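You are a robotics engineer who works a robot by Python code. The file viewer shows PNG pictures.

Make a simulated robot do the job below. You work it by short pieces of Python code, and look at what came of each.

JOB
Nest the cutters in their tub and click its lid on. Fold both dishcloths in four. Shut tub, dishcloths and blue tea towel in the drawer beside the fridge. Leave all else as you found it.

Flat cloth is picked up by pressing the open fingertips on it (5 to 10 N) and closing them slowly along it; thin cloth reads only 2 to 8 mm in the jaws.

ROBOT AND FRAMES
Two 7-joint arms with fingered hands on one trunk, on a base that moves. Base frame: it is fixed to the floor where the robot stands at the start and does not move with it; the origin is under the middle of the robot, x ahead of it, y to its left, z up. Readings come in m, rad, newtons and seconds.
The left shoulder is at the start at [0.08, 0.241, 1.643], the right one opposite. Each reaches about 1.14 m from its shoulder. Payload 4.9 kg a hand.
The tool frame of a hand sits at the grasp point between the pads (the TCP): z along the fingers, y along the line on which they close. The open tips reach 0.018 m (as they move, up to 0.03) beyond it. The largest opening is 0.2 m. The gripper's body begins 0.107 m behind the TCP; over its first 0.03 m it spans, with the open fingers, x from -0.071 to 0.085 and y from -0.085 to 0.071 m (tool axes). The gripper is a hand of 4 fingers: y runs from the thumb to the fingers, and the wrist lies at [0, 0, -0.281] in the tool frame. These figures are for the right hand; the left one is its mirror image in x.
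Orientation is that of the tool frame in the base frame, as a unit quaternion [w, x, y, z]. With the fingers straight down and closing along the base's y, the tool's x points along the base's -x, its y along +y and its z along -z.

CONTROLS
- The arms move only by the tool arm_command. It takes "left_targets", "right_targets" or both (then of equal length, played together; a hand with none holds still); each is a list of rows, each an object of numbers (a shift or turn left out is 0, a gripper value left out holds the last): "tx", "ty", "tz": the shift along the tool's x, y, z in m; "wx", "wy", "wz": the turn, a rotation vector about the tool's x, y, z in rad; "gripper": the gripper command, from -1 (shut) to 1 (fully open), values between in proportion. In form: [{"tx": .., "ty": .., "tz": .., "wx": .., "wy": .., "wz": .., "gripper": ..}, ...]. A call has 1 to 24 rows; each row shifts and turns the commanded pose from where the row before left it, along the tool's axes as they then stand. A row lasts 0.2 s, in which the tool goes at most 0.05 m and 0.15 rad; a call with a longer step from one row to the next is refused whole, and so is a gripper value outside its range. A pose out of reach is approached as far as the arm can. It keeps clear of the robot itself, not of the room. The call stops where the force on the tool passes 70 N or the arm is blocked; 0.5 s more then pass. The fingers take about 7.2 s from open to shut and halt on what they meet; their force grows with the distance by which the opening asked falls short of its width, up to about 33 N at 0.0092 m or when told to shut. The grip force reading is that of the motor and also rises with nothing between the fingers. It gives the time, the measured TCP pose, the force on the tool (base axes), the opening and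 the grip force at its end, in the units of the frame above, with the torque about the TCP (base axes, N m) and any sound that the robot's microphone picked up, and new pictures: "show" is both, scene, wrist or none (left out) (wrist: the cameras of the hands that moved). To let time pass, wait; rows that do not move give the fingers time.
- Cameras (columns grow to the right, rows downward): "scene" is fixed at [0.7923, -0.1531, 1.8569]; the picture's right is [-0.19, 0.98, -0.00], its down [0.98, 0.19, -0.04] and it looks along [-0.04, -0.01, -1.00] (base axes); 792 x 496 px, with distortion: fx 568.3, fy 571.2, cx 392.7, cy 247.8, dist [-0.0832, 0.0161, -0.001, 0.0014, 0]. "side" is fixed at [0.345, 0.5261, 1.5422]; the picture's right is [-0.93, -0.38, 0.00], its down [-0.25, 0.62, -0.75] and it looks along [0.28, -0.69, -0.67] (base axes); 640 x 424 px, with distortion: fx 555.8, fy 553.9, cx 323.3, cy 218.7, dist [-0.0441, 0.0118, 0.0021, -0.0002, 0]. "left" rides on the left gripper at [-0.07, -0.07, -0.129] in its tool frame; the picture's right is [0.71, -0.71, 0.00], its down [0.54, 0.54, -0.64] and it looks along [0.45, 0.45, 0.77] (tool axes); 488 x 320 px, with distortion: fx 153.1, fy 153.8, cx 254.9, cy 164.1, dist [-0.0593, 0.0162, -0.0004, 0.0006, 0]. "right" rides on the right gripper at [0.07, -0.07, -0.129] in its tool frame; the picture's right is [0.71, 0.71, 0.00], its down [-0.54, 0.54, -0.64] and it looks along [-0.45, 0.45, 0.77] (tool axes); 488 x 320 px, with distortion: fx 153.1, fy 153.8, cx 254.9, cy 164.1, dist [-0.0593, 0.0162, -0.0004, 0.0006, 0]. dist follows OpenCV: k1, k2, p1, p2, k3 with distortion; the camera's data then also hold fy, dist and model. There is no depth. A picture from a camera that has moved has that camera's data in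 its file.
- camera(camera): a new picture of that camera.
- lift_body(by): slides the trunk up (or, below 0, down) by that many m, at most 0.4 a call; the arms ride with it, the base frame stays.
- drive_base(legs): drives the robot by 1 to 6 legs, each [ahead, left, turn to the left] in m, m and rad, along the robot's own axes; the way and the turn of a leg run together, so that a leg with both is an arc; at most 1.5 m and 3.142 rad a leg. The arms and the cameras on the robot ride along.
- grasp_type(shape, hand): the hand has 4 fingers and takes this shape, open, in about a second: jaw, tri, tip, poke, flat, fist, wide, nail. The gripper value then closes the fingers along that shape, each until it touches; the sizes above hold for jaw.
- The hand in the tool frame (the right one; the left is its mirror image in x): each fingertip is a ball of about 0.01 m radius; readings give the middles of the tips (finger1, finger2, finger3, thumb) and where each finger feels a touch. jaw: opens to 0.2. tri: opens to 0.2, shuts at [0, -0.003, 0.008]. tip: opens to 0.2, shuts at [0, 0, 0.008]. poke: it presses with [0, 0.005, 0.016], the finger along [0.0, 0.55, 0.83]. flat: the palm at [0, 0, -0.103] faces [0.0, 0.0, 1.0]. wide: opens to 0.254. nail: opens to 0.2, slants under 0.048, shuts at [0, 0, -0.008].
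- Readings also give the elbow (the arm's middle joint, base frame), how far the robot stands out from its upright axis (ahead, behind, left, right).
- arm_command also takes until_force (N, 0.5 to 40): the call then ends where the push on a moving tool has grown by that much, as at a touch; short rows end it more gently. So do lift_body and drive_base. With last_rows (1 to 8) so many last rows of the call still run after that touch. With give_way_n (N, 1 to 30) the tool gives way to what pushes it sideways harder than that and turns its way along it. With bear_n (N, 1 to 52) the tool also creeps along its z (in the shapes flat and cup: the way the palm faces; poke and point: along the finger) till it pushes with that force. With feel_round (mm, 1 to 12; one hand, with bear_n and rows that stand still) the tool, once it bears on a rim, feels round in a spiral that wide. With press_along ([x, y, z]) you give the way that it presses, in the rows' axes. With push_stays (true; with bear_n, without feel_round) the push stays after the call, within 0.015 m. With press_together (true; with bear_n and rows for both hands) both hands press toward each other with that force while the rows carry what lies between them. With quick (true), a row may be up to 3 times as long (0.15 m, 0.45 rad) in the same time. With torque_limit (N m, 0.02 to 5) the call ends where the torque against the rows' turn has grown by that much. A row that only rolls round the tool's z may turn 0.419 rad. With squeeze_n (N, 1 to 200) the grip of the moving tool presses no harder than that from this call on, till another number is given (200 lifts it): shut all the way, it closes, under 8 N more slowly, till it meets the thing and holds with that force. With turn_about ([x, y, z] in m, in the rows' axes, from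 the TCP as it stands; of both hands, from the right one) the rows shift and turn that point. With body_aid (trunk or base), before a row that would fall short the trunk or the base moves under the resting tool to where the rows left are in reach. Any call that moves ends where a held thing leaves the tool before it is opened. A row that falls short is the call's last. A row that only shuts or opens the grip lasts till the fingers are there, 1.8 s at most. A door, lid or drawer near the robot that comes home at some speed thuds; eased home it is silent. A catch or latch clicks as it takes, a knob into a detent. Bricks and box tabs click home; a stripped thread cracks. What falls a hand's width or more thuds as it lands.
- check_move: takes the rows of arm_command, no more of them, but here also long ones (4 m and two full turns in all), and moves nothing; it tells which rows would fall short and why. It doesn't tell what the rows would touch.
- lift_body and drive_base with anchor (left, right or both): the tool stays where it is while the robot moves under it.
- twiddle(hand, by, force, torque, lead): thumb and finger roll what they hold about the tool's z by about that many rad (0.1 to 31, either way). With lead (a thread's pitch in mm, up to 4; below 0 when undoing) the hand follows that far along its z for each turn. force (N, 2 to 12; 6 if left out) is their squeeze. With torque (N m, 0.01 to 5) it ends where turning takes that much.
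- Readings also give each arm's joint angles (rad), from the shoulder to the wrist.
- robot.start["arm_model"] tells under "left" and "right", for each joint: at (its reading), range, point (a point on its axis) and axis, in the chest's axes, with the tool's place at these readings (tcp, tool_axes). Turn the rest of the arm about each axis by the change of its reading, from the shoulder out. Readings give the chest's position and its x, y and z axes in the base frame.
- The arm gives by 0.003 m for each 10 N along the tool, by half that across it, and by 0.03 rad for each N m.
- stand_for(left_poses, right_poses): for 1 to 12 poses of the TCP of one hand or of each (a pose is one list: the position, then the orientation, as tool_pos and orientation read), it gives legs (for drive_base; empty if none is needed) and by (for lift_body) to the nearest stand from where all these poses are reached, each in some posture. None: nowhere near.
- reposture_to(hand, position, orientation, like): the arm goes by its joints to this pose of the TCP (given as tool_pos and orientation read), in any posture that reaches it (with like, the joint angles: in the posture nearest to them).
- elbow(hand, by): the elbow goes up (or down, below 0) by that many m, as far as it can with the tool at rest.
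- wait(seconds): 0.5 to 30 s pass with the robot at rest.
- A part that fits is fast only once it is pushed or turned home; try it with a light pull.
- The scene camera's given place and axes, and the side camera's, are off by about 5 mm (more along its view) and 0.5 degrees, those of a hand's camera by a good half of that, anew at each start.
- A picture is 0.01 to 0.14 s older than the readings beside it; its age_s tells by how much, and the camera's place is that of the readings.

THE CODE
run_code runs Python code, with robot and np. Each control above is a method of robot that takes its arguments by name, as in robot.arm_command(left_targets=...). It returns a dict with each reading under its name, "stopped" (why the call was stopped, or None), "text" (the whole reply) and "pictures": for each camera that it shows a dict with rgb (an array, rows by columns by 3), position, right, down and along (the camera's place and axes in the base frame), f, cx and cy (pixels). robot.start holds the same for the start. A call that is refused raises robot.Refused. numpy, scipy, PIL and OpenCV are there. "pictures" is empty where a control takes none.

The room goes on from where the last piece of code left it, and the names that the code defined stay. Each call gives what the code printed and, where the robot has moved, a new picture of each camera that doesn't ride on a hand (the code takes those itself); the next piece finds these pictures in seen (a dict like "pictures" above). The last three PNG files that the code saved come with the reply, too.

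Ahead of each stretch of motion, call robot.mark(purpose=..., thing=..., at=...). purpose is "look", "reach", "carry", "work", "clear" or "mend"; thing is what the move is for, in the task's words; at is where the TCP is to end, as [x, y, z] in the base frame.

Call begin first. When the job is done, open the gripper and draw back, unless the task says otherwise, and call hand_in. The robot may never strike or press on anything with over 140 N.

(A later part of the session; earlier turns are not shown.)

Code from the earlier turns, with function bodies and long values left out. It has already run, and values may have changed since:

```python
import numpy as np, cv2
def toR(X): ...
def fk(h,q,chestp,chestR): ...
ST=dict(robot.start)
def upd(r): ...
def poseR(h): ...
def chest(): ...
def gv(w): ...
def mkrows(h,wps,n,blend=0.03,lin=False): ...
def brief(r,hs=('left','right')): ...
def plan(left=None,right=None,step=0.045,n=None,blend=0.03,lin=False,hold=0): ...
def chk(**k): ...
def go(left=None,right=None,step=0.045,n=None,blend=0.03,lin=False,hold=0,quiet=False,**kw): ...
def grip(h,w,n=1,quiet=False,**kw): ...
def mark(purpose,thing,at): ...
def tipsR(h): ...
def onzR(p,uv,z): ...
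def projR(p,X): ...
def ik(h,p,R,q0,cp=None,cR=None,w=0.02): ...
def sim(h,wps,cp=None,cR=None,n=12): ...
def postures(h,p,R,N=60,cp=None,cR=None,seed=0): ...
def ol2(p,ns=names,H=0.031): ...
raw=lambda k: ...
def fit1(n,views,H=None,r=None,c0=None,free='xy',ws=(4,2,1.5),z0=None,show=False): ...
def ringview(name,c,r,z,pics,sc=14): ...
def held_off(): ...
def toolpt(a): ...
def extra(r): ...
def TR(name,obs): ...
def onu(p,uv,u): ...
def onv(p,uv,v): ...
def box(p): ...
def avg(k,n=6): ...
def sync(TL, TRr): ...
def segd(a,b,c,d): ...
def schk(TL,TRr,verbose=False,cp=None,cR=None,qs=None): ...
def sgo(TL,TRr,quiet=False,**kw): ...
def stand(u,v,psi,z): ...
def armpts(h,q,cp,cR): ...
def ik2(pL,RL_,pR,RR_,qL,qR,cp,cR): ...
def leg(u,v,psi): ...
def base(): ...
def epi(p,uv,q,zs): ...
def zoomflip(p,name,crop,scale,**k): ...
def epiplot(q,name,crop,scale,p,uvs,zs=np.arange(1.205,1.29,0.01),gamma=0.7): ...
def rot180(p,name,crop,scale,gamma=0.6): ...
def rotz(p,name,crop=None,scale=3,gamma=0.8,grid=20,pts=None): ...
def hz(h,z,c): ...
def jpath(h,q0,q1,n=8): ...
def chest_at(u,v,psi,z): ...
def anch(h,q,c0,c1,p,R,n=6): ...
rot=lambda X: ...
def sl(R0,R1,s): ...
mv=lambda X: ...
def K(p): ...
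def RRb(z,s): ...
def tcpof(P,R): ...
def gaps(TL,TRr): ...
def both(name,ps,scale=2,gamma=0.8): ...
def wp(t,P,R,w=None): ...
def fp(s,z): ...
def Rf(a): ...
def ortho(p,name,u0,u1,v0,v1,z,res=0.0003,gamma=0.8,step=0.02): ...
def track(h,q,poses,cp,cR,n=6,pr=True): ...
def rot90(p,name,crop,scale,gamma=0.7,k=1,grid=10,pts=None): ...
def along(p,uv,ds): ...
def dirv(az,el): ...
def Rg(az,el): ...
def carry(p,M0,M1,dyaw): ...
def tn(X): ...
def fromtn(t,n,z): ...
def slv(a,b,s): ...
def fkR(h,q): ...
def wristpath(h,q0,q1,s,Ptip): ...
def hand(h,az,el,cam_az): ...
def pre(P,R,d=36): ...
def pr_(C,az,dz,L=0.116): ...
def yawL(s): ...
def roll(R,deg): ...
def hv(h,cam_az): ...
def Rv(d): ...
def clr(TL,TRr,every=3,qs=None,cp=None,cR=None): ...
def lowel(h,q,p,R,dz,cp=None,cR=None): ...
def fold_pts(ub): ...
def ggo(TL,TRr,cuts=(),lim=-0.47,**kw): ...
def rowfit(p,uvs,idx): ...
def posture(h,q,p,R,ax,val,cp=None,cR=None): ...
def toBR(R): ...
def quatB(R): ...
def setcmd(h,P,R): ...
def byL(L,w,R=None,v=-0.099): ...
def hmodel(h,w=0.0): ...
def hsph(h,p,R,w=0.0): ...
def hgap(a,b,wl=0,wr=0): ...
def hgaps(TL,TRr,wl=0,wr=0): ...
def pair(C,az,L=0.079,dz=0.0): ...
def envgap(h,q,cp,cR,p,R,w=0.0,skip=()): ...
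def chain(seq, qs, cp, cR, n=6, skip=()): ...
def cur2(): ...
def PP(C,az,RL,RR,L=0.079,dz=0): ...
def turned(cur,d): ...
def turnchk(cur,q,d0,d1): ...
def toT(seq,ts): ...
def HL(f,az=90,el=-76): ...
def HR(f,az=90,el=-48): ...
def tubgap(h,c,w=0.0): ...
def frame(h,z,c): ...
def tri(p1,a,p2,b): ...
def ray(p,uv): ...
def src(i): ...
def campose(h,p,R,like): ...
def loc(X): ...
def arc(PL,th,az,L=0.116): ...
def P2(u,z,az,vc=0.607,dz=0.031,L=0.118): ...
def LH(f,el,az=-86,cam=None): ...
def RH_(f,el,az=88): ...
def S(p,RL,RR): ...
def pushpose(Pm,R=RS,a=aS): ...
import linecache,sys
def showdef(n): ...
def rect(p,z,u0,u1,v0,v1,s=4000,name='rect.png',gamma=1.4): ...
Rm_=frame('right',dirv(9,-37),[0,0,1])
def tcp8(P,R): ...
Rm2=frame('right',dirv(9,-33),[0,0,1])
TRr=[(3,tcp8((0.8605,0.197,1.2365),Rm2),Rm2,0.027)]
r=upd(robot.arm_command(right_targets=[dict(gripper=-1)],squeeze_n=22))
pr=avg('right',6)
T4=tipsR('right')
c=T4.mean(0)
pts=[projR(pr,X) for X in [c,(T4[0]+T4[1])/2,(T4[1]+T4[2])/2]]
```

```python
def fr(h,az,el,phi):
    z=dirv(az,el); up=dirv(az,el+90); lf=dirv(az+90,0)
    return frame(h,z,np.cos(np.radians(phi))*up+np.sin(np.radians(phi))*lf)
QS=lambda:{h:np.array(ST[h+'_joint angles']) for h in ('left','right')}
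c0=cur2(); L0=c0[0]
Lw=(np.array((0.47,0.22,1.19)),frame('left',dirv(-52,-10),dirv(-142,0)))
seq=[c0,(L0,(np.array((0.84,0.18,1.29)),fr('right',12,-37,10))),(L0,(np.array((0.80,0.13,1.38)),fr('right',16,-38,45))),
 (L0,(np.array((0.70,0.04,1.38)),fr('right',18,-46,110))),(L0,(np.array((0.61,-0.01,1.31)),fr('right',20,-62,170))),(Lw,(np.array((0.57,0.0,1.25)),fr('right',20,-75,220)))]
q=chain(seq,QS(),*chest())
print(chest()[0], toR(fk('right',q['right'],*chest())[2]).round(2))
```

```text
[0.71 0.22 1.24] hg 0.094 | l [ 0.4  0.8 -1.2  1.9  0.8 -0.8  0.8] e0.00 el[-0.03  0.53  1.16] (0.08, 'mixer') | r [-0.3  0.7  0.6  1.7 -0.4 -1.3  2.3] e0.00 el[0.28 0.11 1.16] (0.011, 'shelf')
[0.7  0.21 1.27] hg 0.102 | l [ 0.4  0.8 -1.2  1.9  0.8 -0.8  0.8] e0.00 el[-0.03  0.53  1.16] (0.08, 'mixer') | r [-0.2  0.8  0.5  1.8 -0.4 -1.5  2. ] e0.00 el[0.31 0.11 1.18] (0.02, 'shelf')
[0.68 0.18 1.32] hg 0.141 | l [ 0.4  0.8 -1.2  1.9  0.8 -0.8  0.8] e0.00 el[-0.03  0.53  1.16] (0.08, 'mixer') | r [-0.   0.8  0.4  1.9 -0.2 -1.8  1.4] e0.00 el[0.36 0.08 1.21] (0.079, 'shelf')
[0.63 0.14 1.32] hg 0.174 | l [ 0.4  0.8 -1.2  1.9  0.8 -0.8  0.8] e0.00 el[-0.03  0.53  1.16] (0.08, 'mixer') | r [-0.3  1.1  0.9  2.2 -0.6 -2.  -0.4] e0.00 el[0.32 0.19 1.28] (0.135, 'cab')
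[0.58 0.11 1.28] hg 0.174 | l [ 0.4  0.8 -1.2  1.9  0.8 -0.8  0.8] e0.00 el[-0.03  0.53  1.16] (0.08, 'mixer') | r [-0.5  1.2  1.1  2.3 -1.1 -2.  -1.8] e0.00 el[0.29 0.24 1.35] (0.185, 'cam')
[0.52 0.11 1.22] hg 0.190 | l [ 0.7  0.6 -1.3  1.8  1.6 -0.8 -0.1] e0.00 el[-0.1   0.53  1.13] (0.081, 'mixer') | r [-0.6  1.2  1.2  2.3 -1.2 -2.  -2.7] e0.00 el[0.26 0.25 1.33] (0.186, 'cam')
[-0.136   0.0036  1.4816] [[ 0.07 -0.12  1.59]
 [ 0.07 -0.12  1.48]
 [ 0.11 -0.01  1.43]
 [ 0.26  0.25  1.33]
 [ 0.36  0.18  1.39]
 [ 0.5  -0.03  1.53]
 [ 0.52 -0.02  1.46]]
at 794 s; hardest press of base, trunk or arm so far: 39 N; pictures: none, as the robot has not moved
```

```python
cp,cR=chest()
for dz in (0.15,0.22):
    up=np.array([0,0,dz]); print('dz',dz)
    c1=((c0[0][0]+up,c0[0][1]),(c0[1][0]+up,c0[1][1]))
    Lw=(np.array((0.50,0.20,1.20)),frame('left',dirv(-60,-8),dirv(-150,0)))
    Lm=((c1[0][0]+Lw[0])/2,sl(c1[0][1],Lw[1],0.5))
    seq=[c1,(c1[0],(np.array((0.76,0.10,1.24+dz)),fr('right',14,-42,55))),
     (Lm,(np.array((0.65,0.02,1.36)),fr('right',18,-60,130))),(Lw,(np.array((0.58,0.0,1.26)),fr('right',20,-80,205))),
     ((np.array((0.57,0.03,1.19)),frame('left',dirv(-70,-8),dirv(-160,0))),(np.array((0.58,0.0,1.26)),fr('right',20,-80,205))),
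     ((np.array((0.57,0.03,1.12)),frame('left',dirv(-70,-8),dirv(-160,0))),(np.array((0.58,0.0,1.26)),fr('right',20,-80,205)))]
    q=chain(seq,QS(),cp+up,cR)
```

```text
dz 0.15
[0.71 0.22 1.39] hg 0.094 | l [ 0.4  0.8 -1.2  1.9  0.8 -0.8  0.8] e0.00 el[-0.03  0.53  1.31] (0.052, 'cam') | r [-0.3  0.7  0.6  1.7 -0.4 -1.3  2.3] e0.00 el[0.28 0.11 1.31] (0.085, 'cab')
[0.66 0.17 1.4 ] hg 0.099 | l [ 0.4  0.8 -1.2  1.9  0.8 -0.8  0.8] e0.00 el[-0.03  0.53  1.31] (0.052, 'cam') | r [-0.   0.5  0.4  2.1 -0.2 -1.7  1.3] e0.00 el[0.28 0.03 1.27] (0.099, 'cab')
[0.59 0.12 1.33] hg 0.126 | l [ 0.6  0.7 -1.4  1.7  1.5 -0.7  0.1] e0.00 el[-0.07  0.53  1.29] (0.056, 'cam') | r [ 1.2  0.7 -1.   2.2  0.6 -2.   0.6] e0.00 el[ 0.35 -0.27  1.32] (0.157, 'cab')
[0.54 0.1  1.23] hg 0.173 | l [ 0.5  0.6 -1.2  1.4  1.9 -0.9 -0.6] e0.00 el[-0.06  0.48  1.26] (0.071, 'mixer') | r [ 1.4  0.9 -1.3  2.1  0.9 -2.  -0.5] e0.00 el[ 0.35 -0.34  1.36] (0.181, 'wall')
[0.57 0.02 1.23] hg 0.041 | l [-0.1  0.7 -1.1  1.   2.1 -0.9 -0.8] e0.00 el[0.08 0.4  1.31] (0.056, 'mixer') | r [ 1.4  0.9 -1.3  2.1  0.9 -2.  -0.5] e0.00 el[ 0.35 -0.34  1.36] (0.181, 'wall')
[0.57 0.02 1.19] hg 0.051 | l [-0.2  0.7 -1.   0.7  2.2 -1.  -1.1] e0.00 el[0.09 0.36 1.31] (0.073, 'mixer') | r [ 1.4  0.9 -1.3  2.1  0.9 -2.  -0.5] e0.00 el[ 0.35 -0.34  1.36] (0.181, 'wall')
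dz 0.22
[0.71 0.22 1.46] hg 0.094 | l [ 0.4  0.8 -1.2  1.9  0.8 -0.8  0.8] e0.00 el[-0.03  0.53  1.38] (0.046, 'cam') | r [-0.3  0.7  0.6  1.7 -0.4 -1.3  2.3] e0.00 el[0.28 0.11 1.38] (0.085, 'cab')
[0.66 0.17 1.47] hg 0.099 | l [ 0.4  0.8 -1.2  1.9  0.8 -0.8  0.8] e0.00 el[-0.03  0.53  1.38] (0.046, 'cam') | r [-0.   0.5  0.4  2.1 -0.2 -1.7  1.3] e0.00 el[0.28 0.03 1.34] (0.099, 'cab')
[0.59 0.12 1.35] hg 0.115 | l [ 0.6  0.7 -1.4  1.7  1.5 -0.6 -0.1] e0.00 el[-0.08  0.51  1.35] (0.037, 'cam') | r [ 0.7  0.4 -0.4  2.2  0.2 -2.   0.2] e0.00 el[ 0.26 -0.13  1.3 ] (0.157, 'cab')
[0.54 0.1  1.23] hg 0.162 | l [ 0.4  0.5 -1.2  1.2  2.  -1.  -0.8] e0.00 el[-0.05  0.46  1.33] (0.071, 'mixer') | r [ 1.4  0.6 -1.3  2.1  0.6 -2.  -0.7] e0.00 el[ 0.28 -0.28  1.34] (0.195, 'shelf')
[0.57 0.02 1.23] hg 0.041 | l [-0.2  0.7 -1.   0.7  2.2 -1.  -1.1] e0.00 el[0.09 0.37 1.39] (0.056, 'mixer') | r [ 1.4  0.6 -1.3  2.1  0.6 -2.  -0.7] e0.00 el[ 0.29 -0.29  1.35] (0.197, 'shelf')
[0.57 0.02 1.19] hg 0.051 | l [-0.5  0.8 -0.8  0.2  2.4 -1.2 -1.4] e0.07 el[0.14 0.29 1.42] (0.073, 'mixer') | r [ 1.4  0.6 -1.3  2.1  0.6 -2.  -0.7] e0.00 el[ 0.29 -0.29  1.35] (0.197, 'shelf')
at 794 s; hardest press of base, trunk or arm so far: 39 N; pictures: none, as the robot has not moved
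```

```python
keys=sorted(int(k[4:]) for k in linecache.cache if k.startswith('code') and k[4:].isdigit())
print(keys[0],keys[-1])
import re
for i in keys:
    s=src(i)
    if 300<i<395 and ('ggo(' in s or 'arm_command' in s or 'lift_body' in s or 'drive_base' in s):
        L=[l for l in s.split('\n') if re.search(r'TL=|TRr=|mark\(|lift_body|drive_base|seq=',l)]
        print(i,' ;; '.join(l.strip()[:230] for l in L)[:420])
```

```text
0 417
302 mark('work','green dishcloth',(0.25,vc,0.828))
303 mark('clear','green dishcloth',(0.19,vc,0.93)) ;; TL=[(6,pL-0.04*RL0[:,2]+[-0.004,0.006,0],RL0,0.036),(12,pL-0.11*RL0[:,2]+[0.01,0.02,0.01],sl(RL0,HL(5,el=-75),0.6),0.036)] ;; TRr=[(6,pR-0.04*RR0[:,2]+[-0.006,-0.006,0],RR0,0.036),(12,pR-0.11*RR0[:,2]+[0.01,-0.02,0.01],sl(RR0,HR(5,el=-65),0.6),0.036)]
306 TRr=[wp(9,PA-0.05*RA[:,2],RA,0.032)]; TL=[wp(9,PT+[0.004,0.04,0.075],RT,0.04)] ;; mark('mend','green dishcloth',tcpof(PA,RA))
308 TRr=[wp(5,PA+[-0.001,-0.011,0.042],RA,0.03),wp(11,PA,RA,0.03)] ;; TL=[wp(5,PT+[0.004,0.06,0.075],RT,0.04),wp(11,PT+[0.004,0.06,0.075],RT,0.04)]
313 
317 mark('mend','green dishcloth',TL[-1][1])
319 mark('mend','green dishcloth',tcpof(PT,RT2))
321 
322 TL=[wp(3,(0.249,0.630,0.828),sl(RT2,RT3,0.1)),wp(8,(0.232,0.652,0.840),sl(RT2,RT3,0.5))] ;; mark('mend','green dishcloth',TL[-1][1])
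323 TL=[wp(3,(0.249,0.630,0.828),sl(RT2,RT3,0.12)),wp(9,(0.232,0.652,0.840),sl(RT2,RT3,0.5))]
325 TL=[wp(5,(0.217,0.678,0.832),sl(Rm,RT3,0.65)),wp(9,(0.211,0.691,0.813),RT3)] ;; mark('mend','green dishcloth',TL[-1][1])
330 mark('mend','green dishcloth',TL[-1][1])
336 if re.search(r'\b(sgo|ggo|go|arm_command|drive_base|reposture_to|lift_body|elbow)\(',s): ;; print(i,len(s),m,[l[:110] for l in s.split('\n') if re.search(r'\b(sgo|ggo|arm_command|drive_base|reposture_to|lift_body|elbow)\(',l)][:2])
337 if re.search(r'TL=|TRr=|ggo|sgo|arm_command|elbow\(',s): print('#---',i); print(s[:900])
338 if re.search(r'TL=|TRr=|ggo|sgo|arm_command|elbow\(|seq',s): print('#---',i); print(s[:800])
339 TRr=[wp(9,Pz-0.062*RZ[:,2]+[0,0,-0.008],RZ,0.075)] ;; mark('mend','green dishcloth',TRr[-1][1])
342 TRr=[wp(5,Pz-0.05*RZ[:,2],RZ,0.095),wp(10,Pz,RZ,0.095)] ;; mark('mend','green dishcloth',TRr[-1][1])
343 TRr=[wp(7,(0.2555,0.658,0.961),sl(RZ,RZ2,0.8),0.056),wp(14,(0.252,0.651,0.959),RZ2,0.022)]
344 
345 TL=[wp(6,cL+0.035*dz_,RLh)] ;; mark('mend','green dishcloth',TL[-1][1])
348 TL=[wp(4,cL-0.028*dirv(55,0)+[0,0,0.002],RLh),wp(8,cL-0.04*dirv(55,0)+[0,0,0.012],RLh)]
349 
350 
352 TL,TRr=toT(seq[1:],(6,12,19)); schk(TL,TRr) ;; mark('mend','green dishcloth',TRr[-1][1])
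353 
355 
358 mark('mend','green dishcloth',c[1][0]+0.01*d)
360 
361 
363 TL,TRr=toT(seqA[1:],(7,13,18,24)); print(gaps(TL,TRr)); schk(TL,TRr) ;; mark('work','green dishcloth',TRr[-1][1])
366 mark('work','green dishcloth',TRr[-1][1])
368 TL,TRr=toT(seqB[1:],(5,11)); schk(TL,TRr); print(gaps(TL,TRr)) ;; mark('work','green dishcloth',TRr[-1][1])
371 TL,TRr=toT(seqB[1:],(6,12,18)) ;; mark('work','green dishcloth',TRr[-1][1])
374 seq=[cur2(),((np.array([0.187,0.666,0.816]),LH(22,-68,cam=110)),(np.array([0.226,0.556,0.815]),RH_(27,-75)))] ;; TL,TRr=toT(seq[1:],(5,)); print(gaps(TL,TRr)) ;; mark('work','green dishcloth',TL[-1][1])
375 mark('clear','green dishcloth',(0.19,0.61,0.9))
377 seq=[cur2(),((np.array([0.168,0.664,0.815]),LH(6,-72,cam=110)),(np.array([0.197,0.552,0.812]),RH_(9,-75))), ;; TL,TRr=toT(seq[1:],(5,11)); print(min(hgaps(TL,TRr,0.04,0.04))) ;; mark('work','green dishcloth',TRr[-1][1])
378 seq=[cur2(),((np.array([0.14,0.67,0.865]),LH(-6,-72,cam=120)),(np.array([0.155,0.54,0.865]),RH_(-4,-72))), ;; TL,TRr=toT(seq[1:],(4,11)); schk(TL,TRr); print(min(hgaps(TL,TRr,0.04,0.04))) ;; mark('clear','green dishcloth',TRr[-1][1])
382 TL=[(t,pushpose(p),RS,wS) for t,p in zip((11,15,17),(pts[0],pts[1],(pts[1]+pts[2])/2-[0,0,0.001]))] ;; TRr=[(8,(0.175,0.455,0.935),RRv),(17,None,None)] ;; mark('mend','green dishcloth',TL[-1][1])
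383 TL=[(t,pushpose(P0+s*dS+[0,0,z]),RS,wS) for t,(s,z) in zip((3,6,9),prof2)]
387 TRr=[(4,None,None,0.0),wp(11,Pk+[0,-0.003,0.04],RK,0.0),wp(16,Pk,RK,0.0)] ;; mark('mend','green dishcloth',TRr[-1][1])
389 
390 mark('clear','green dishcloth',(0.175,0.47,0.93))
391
at 794 s; hardest press of base, trunk or arm so far: 39 N; pictures: none, as the robot has not moved
```

```python
mark('carry','yellow dishcloth',poseR('right')[0]+[0,0,0.15])
r=upd(robot.lift_body(by=0.15,anchor='left')); brief(r)
pr=avg('right',4); pl=avg('left',4)
print(chest()[0],QS())
rot90(pr,'r.png',(130,40,380,280),4,gamma=0.9,k=0,grid=20)
rot90(pl,'l.png',(120,40,290,200),6,gamma=1.0,k=3,grid=20)
```

```text
t=798.0 stopped: None {}
  left pos [0.5485 0.2447 1.2552] F [ 2.3 -0.   0.1] w 0.0557 gf 0.0 elb [-0.08   0.493  1.267] {}
  right pos [0.853  0.1956 1.3915] F [-1.6  0.  -0.3] w 0.0 gf 22.2 elb [0.281 0.101 1.309] {}
[-0.1357  0.0039  1.632 ] {'left': array([ 0.574,  0.602, -1.412,  1.787,  0.82 , -0.588,  0.572]), 'right': array([-0.262,  0.689,  0.572,  1.73 , -0.417, -1.288,  2.309])}
at 804 s; hardest press of base, trunk or arm so far: 39 N; pictures: scene, side, r.png, l.png
```

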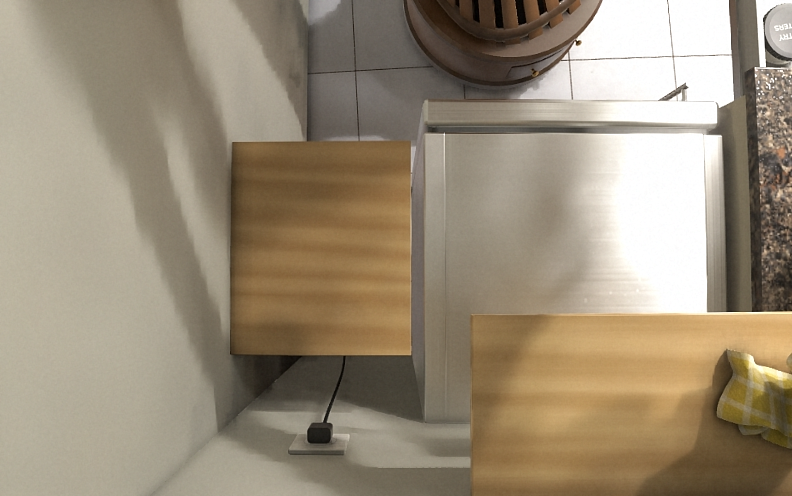

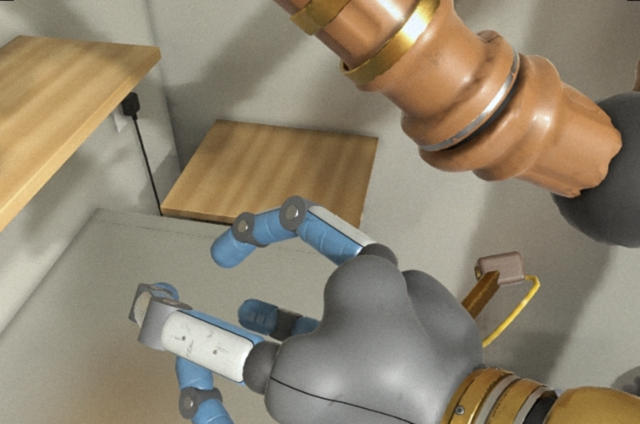

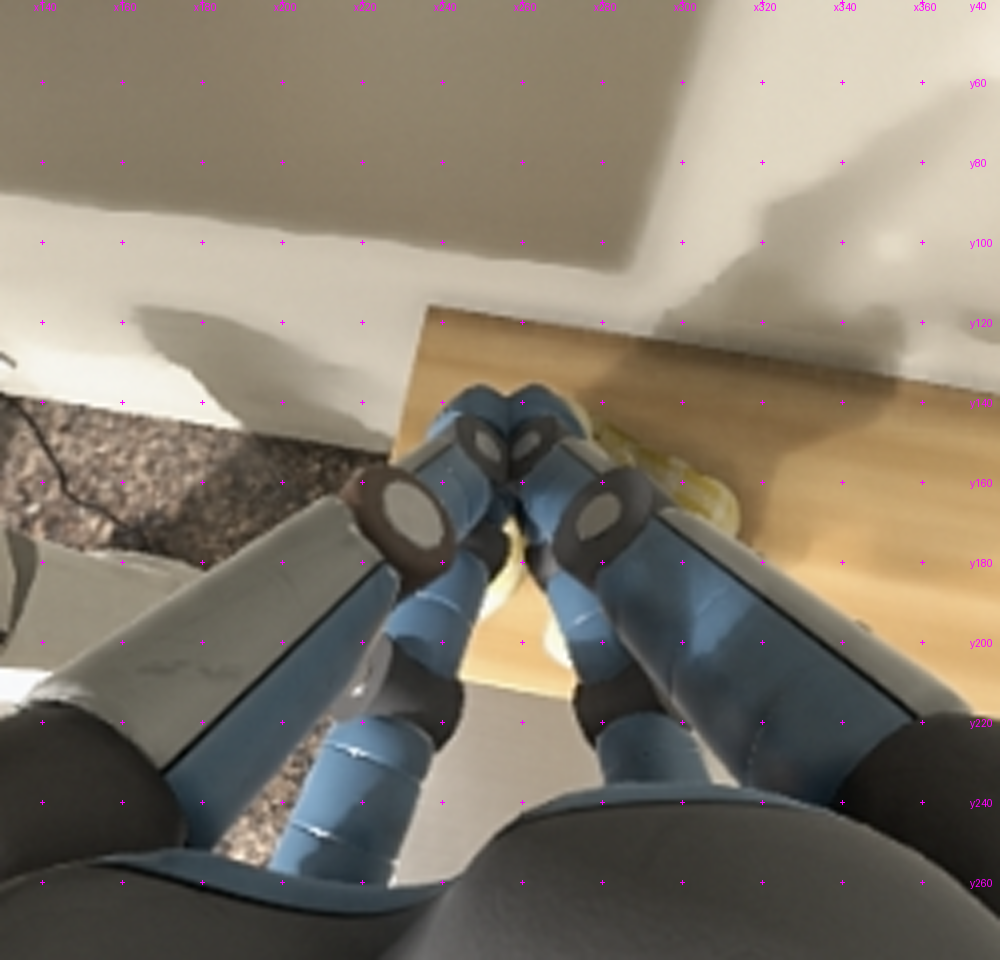

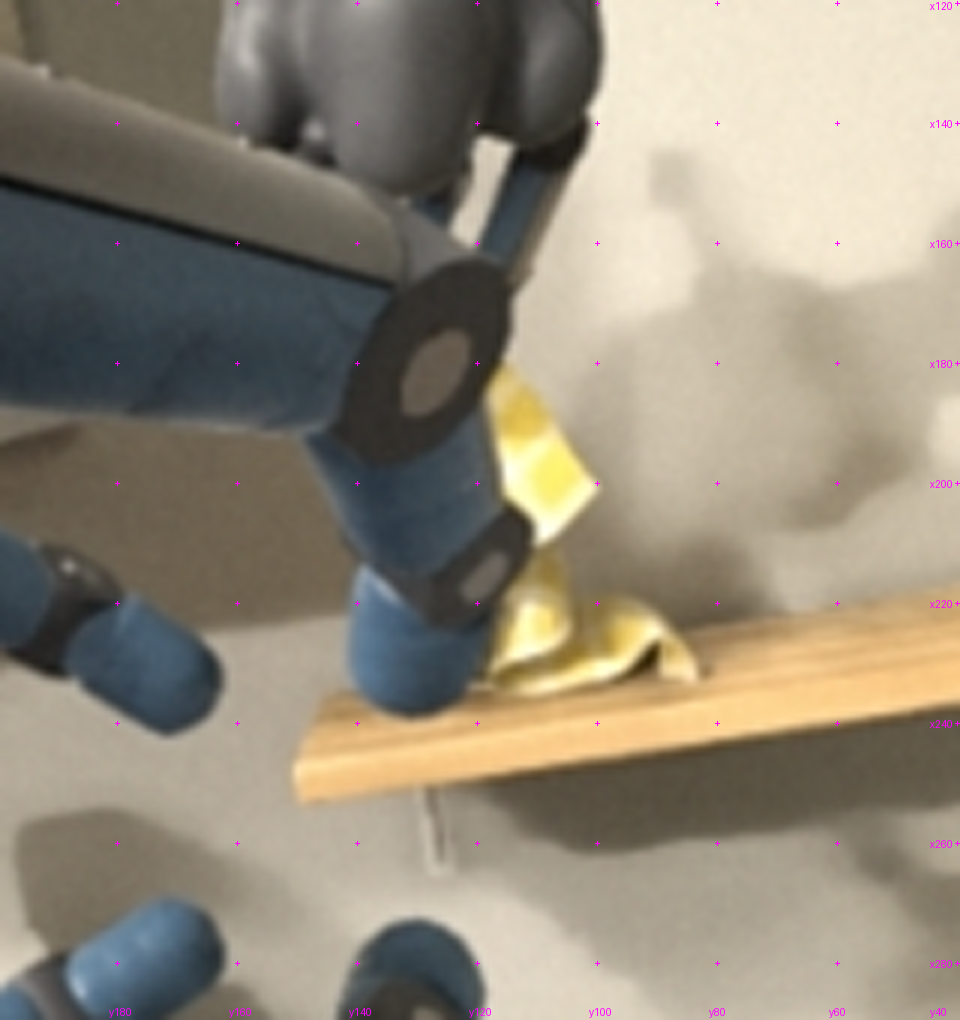

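```python
c0=cur2()
Lw=(np.array((0.435,0.205,1.17)),frame('left',dirv(-50,-8),dirv(-140,0)))
Li=lambda s:(c0[0][0]+(Lw[0]-c0[0][0])*s,sl(c0[0][1],Lw[1],s))
seq=[c0,(Li(0.05),(np.array((0.79,0.12,1.42)),fr('right',10,-38,45))),
 (Li(0.4),(np.array((0.69,0.04,1.39)),fr('right',10,-50,115))),
 (Li(0.8),(np.array((0.60,0.04,1.31)),fr('right',14,-66,180))),
 (Lw,(np.array((0.55,0.07,1.24)),fr('right',20,-78,235)))]
q=chain(seq,QS(),*chest())
TL,TRr=toT(seq[1:],(8,17,26,35))
schk(TL,TRr,verbose=5)
```

```text
[0.71 0.22 1.32] hg 0.194 | l [ 0.6  0.6 -1.4  1.8  0.8 -0.6  0.6] e0.00 el[-0.08  0.5   1.27] (0.081, 'mixer') | r [-0.3  0.7  0.6  1.7 -0.4 -1.3  2.3] e0.00 el[0.28 0.1  1.31] (0.085, 'cab')
[0.67 0.18 1.33] hg 0.194 | l [ 0.6  0.6 -1.4  1.8  0.9 -0.6  0.5] e0.00 el[-0.08  0.5   1.27] (0.081, 'mixer') | r [-0.1  0.6  0.4  2.  -0.3 -1.6  1.5] e0.00 el[0.29 0.05 1.29] (0.095, 'cab')
[0.6  0.13 1.3 ] hg 0.217 | l [ 0.7  0.7 -1.7  1.8  1.3 -0.4  0.2] e0.00 el[-0.11  0.54  1.29] (0.084, 'mixer') | r [ 0.2  0.5  0.2  2.2 -0.1 -2.   0.3] e0.00 el[ 0.29 -0.03  1.26] (0.133, 'cab')
[0.53 0.13 1.25] hg 0.199 | l [ 0.8  0.6 -1.7  1.7  1.7 -0.6 -0.4] e0.00 el[-0.15  0.5   1.25] (0.104, 'mixer') | r [-0.6  0.7  1.2  2.3 -0.7 -2.  -1.4] e0.00 el[0.2  0.16 1.31] (0.197, 'shelf')
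[0.49 0.14 1.2 ] hg 0.141 | l [ 0.9  0.5 -1.7  1.7  1.8 -0.7 -0.6] e0.00 el[-0.16  0.48  1.24] (0.129, 'mixer') | r [-0.8  0.8  1.3  2.2 -0.8 -2.  -2.5] e0.00 el[0.16 0.19 1.32] (0.21, 'shelf')
left 35 max step 0.007 0.021
right 35 max step 0.018 0.162
min hand gap 0.263
['every row is in reach']
5  [0.55 0.24 1.25] [ 0.6  0.6 -1.4  1.8  0.8 -0.6  0.6] 0.00 el [-0.08  0.5   1.27] | [0.82 0.15 1.42] [-0.2  0.6  0.5  1.9 -0.3 -1.5  1.9] 0.00 el [0.29 0.08 1.3 ] | 0.29
10  [0.54 0.24 1.25] [ 0.6  0.6 -1.5  1.8  0.9 -0.5  0.5] 0.00 el [-0.08  0.51  1.27] | [0.76 0.1  1.42] [-0.   0.6  0.4  2.1 -0.3 -1.7  1.3] 0.00 el [0.29 0.03 1.28] | 0.34
15  [0.51 0.24 1.23] [ 0.7  0.7 -1.6  1.8  1.2 -0.4  0.3] 0.00 el [-0.1   0.53  1.28] | [0.7  0.05 1.41] [ 0.1  0.5  0.2  2.2 -0.2 -1.9  0.5] 0.00 el [ 0.29 -0.01  1.26] | 0.40
20  [0.48 0.23 1.21] [ 0.8  0.7 -1.7  1.7  1.5 -0.4 -0.1] 0.00 el [-0.12  0.53  1.28] | [0.65 0.04 1.38] [-0.4  0.7  0.9  2.2 -0.5 -2.  -0.5] 0.00 el [0.25 0.12 1.3 ] | 0.29
25  [0.46 0.22 1.19] [ 0.8  0.6 -1.7  1.7  1.7 -0.6 -0.4] 0.00 el [-0.14  0.51  1.26] | [0.6  0.04 1.33] [-0.6  0.8  1.1  2.3 -0.7 -2.  -1.3] 0.00 el [0.21 0.17 1.32] | 0.27
30  [0.44 0.22 1.18] [ 0.9  0.5 -1.7  1.7  1.8 -0.6 -0.5] 0.00 el [-0.16  0.49  1.24] | [0.57 0.05 1.28] [-0.7  0.7  1.3  2.2 -0.7 -2.  -2. ] 0.00 el [0.18 0.17 1.31] | 0.27
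35  [0.43 0.21 1.17] [ 0.9  0.5 -1.7  1.7  1.8 -0.7 -0.6] 0.00 el [-0.16  0.48  1.24] | [0.55 0.07 1.25] [-0.8  0.8  1.3  2.2 -0.8 -2.  -2.5] 0.00 el [0.16 0.19 1.32] | 0.27
at 806 s; hardest press of base, trunk or arm so far: 39 N; pictures: scene, side
```

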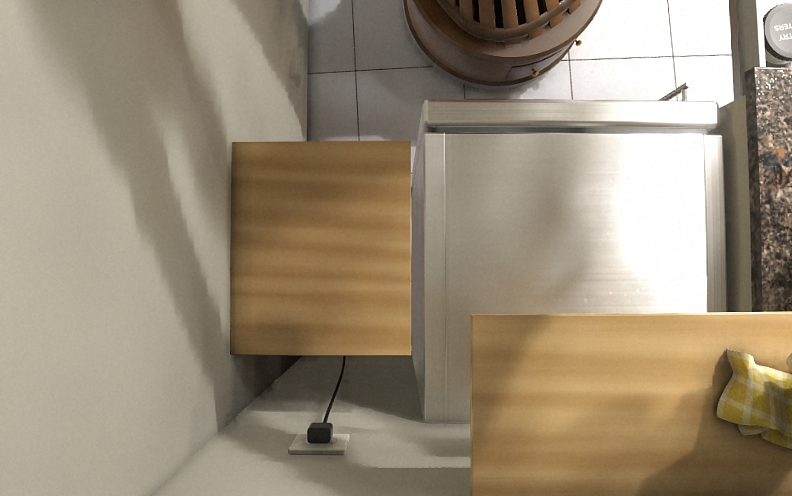

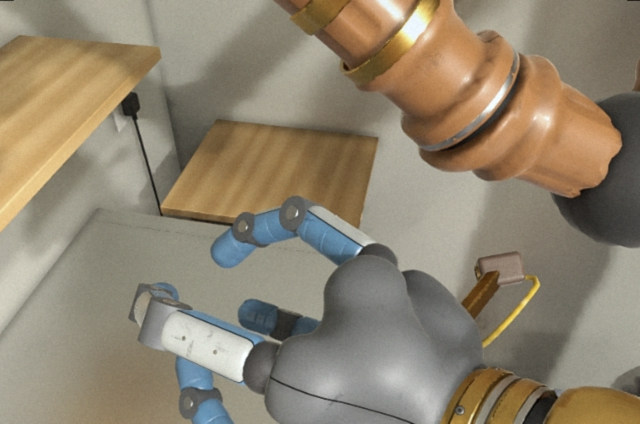

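```python
seq=[c0,(Li(0.05),(np.array((0.79,0.12,1.42)),fr('right',10,-36,42))),
 (Li(0.4),(np.array((0.69,0.05,1.38)),fr('right',12,-44,108))),
 (Li(0.8),(np.array((0.60,0.05,1.30)),fr('right',16,-58,172))),
 (Lw,(np.array((0.55,0.07,1.235)),fr('right',22,-72,220)))]
TL,TRr=toT(seq[1:],(8,17,26,34))
TL=[(t,p,R,0.085) for t,p,R,_ in TL]
schk(TL,TRr,verbose=9)
mark('carry','yellow dishcloth',TRr[-1][1])
r=ggo(TL,TRr,cuts=(17,))
r=upd(robot.wait(seconds=0.8))
pr=avg('right',4); pl=avg('left',6); ps=avg('scene',4); pd_=avg('side',4)
print(QS())
rot90(pr,'r.png',(130,40,380,280),4,gamma=0.9,k=0,grid=20)
rot90(pl,'l.png',(130,20,450,220),4,gamma=1.0,k=3,grid=20)
```

```text
left 34 max step 0.007 0.02
right 34 max step 0.018 0.161
min hand gap 0.259
['every row is in reach']
9  [0.54 0.24 1.25] [ 0.6  0.6 -1.4  1.8  0.9 -0.6  0.5] 0.00 el [-0.08  0.5   1.27] | [0.77 0.11 1.43] [-0.1  0.6  0.4  2.  -0.3 -1.6  1.4] 0.00 el [0.28 0.04 1.27] | 0.33
18  [0.49 0.23 1.22] [ 0.7  0.7 -1.7  1.7  1.4 -0.4  0.1] 0.00 el [-0.11  0.54  1.29] | [0.67 0.05 1.38] [ 0.1  0.4  0.2  2.3 -0.1 -1.9  0.3] 0.00 el [ 0.26 -0.03  1.23] | 0.43
27  [0.45 0.22 1.19] [ 0.9  0.6 -1.7  1.7  1.8 -0.6 -0.4] 0.00 el [-0.15  0.5   1.25] | [0.59 0.05 1.3 ] [-0.5  0.4  1.   2.3 -0.3 -2.  -1.1] 0.00 el [0.18 0.05 1.23] | 0.38
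34  [0.43 0.21 1.17] [ 0.9  0.5 -1.7  1.7  1.8 -0.7 -0.6] 0.00 el [-0.16  0.48  1.24] | [0.55 0.07 1.25] [-0.8  0.6  1.3  2.3 -0.6 -2.  -2.1] 0.00 el [0.14 0.14 1.28] | 0.30
Traceback (most recent call last):
  File "code421", line 9, in <module>
    r=ggo(TL,TRr,cuts=(17,))
  File "code260", line 5, in ggo
    r=upd(robot.arm_command(**{h+'_targets':v[0][k:min(k+24,j)] for h,v in o.items()},**kw))
          ~~~~~~~~~~~~~~~~~^^^^^^^^^^^^^^^^^^^^^^^^^^^^^^^^^^^^^^^^^^^^^^^^^^^^^^^^^^^^^^^^
Refused: row 12 steps farther than a row can; nothing moved
at 814 s; hardest press of base, trunk or arm so far: 39 N; pictures: scene, side
```

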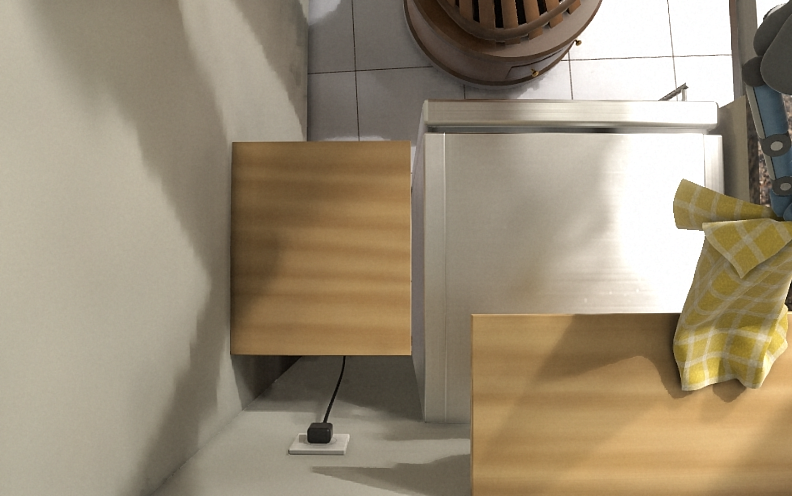

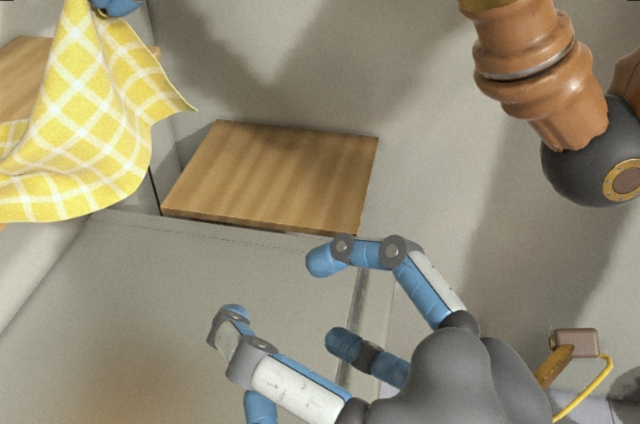

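```python
print(cur2()[0][0],cur2()[1][0],QS())
pr=avg('right',4); pl=avg('left',4); ps=avg('scene',4); pd_=avg('side',4)
rot90(ps,'y1.png',(650,130,792,410),4,gamma=0.9,k=2,grid=20)
rot90(pd_,'d.png',(0,0,240,240),4,gamma=1.2,k=0,grid=20)
rot90(pl,'l.png',(60,0,330,200),4,gamma=1.0,k=3,grid=20)
```

```text
[0.5085 0.2245 1.2201] [0.6905 0.0504 1.3794] {'left': array([ 0.73 ,  0.703, -1.669,  1.773,  1.257, -0.398,  0.22 ]), 'right': array([ 0.122,  0.403,  0.227,  2.279, -0.117, -1.861,  0.431])}
at 826 s; hardest press of base, trunk or arm so far: 39 N; pictures: y1.png, d.png, l.png
```

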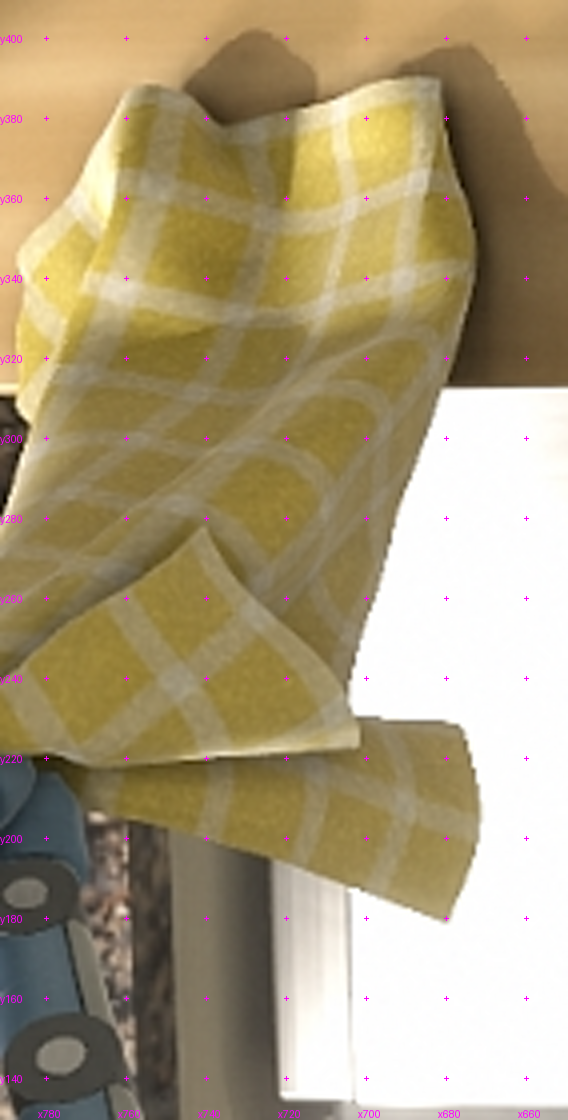

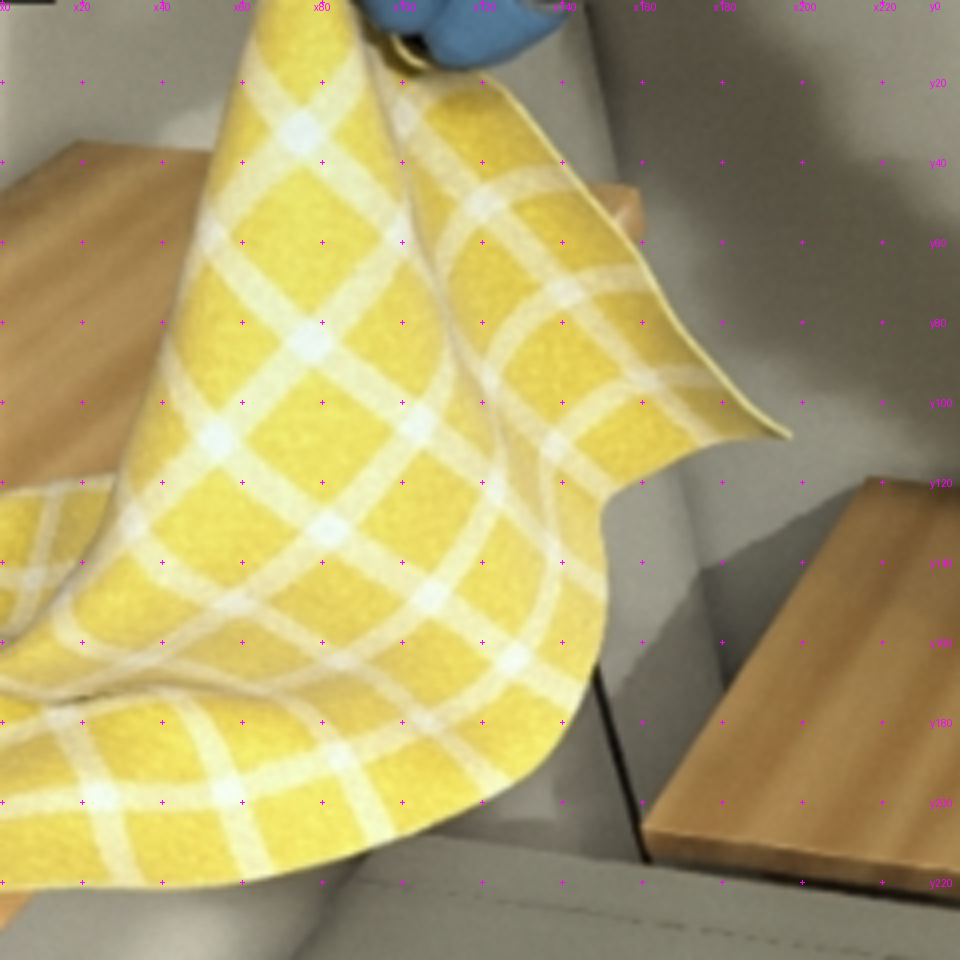

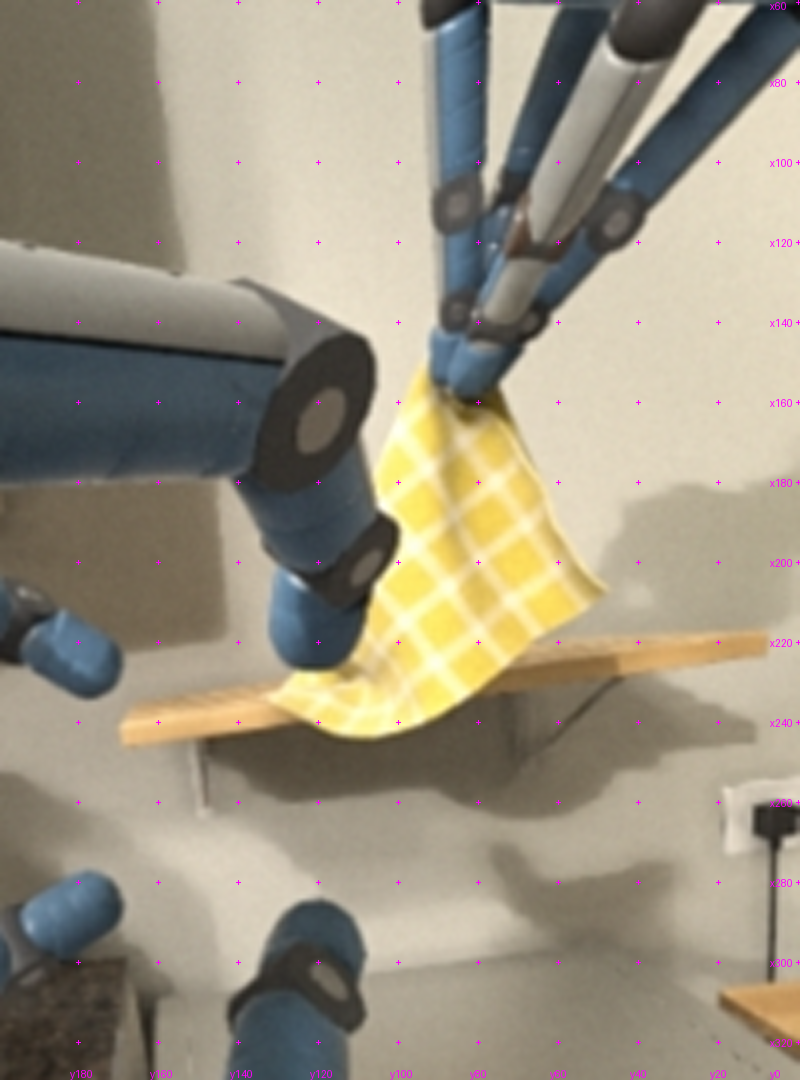

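```python
c0=cur2()
Li=lambda s:(c0[0][0]+(Lw[0]-c0[0][0])*s,sl(c0[0][1],Lw[1],s))
seq=[c0,(Li(0.6),(np.array((0.60,0.05,1.31)),fr('right',16,-57,168))),(Lw,(np.array((0.55,0.07,1.235)),fr('right',22,-72,225)))]
TL,TRr=toT(seq[1:],(10,20))
schk(TL,TRr,verbose=10)
r=ggo(TL,TRr)
r=upd(robot.wait(seconds=0.8))
pr=avg('right',4); pl=avg('left',6); ps=avg('scene',4); pd_=avg('side',4)
print(QS())
rot90(pr,'r.png',(130,40,380,280),4,gamma=0.9,k=0,grid=20)
rot90(pl,'l.png',(130,20,450,220),4,gamma=1.0,k=3,grid=20)
```

```text
left 20 max step 0.007 0.021
right 20 max step 0.015 0.151
min hand gap 0.259
['every row is in reach']
10  [0.46 0.22 1.19] [ 0.8  0.6 -1.7  1.7  1.7 -0.5 -0.4] 0.00 el [-0.14  0.51  1.26] | [0.59 0.05 1.32] [-0.5  0.4  0.9  2.3 -0.3 -2.  -0.9] 0.00 el [0.19 0.05 1.23] | 0.37
20  [0.43 0.21 1.17] [ 0.9  0.5 -1.7  1.6  1.9 -0.7 -0.6] 0.00 el [-0.16  0.49  1.24] | [0.55 0.07 1.25] [-0.8  0.6  1.3  2.2 -0.6 -2.  -2.2] 0.00 el [0.14 0.14 1.28] | 0.30
Traceback (most recent call last):
  File "code423", line 6, in <module>
    r=ggo(TL,TRr)
  File "code260", line 5, in ggo
    r=upd(robot.arm_command(**{h+'_targets':v[0][k:min(k+24,j)] for h,v in o.items()},**kw))
          ~~~~~~~~~~~~~~~~~^^^^^^^^^^^^^^^^^^^^^^^^^^^^^^^^^^^^^^^^^^^^^^^^^^^^^^^^^^^^^^^^
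Refused: row 14 steps farther than a row can; nothing moved
at 829 s; hardest press of base, trunk or arm so far: 39 N; pictures: scene, side
```

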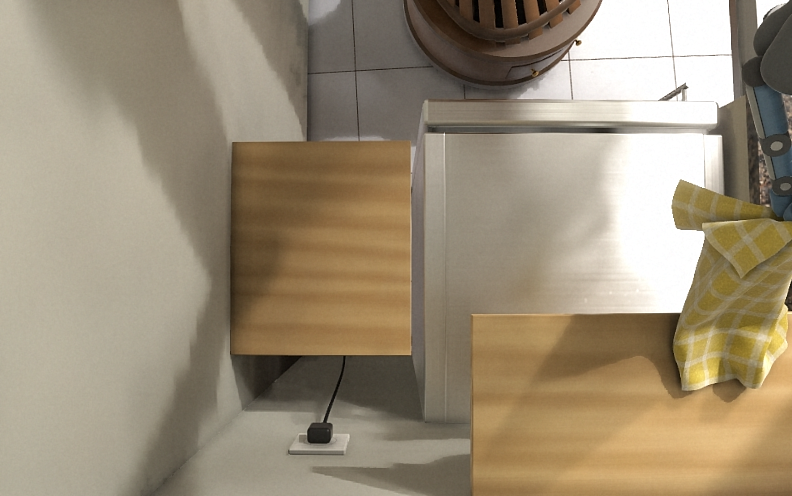

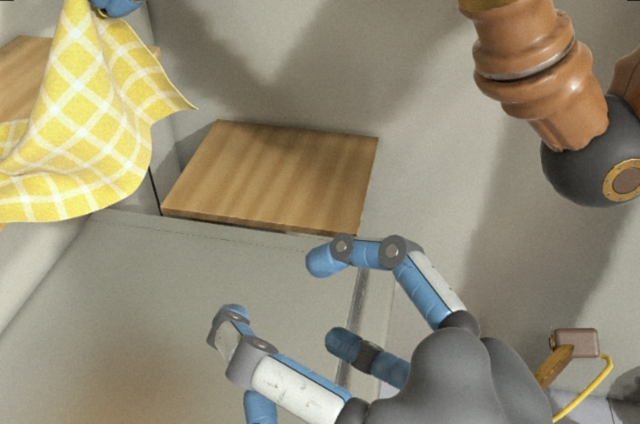

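```python
TL,TRr=toT(seq[1:],(11,22))
r=ggo(TL,TRr)
r=upd(robot.wait(seconds=0.8))
pr=avg('right',4); pl=avg('left',6); ps=avg('scene',4); pd_=avg('side',4)
print(QS())
rot90(pr,'r.png',(130,40,380,280),4,gamma=0.9,k=0,grid=20)
rot90(pl,'l.png',(130,20,450,220),4,gamma=1.0,k=3,grid=20)
```

```text
t=837.4 stopped: None {}
  left pos [0.4277 0.2141 1.1706] F [ 2.1  0.3 -1.1] w 0.0851 gf 0.0 elb [-0.162  0.488  1.243] {}
  right pos [0.5471 0.0692 1.2446] F [-0.5 -0.7 -0.1] w 0.0 gf 21.7 elb [0.138 0.143 1.278] {}
{'left': array([ 0.908,  0.532, -1.705,  1.656,  1.878, -0.682, -0.614]), 'right': array([-0.834,  0.637,  1.328,  2.264, -0.581, -2.004, -2.238])}
at 851 s; hardest press of base, trunk or arm so far: 39 N; pictures: scene, side, r.png, l.png
```

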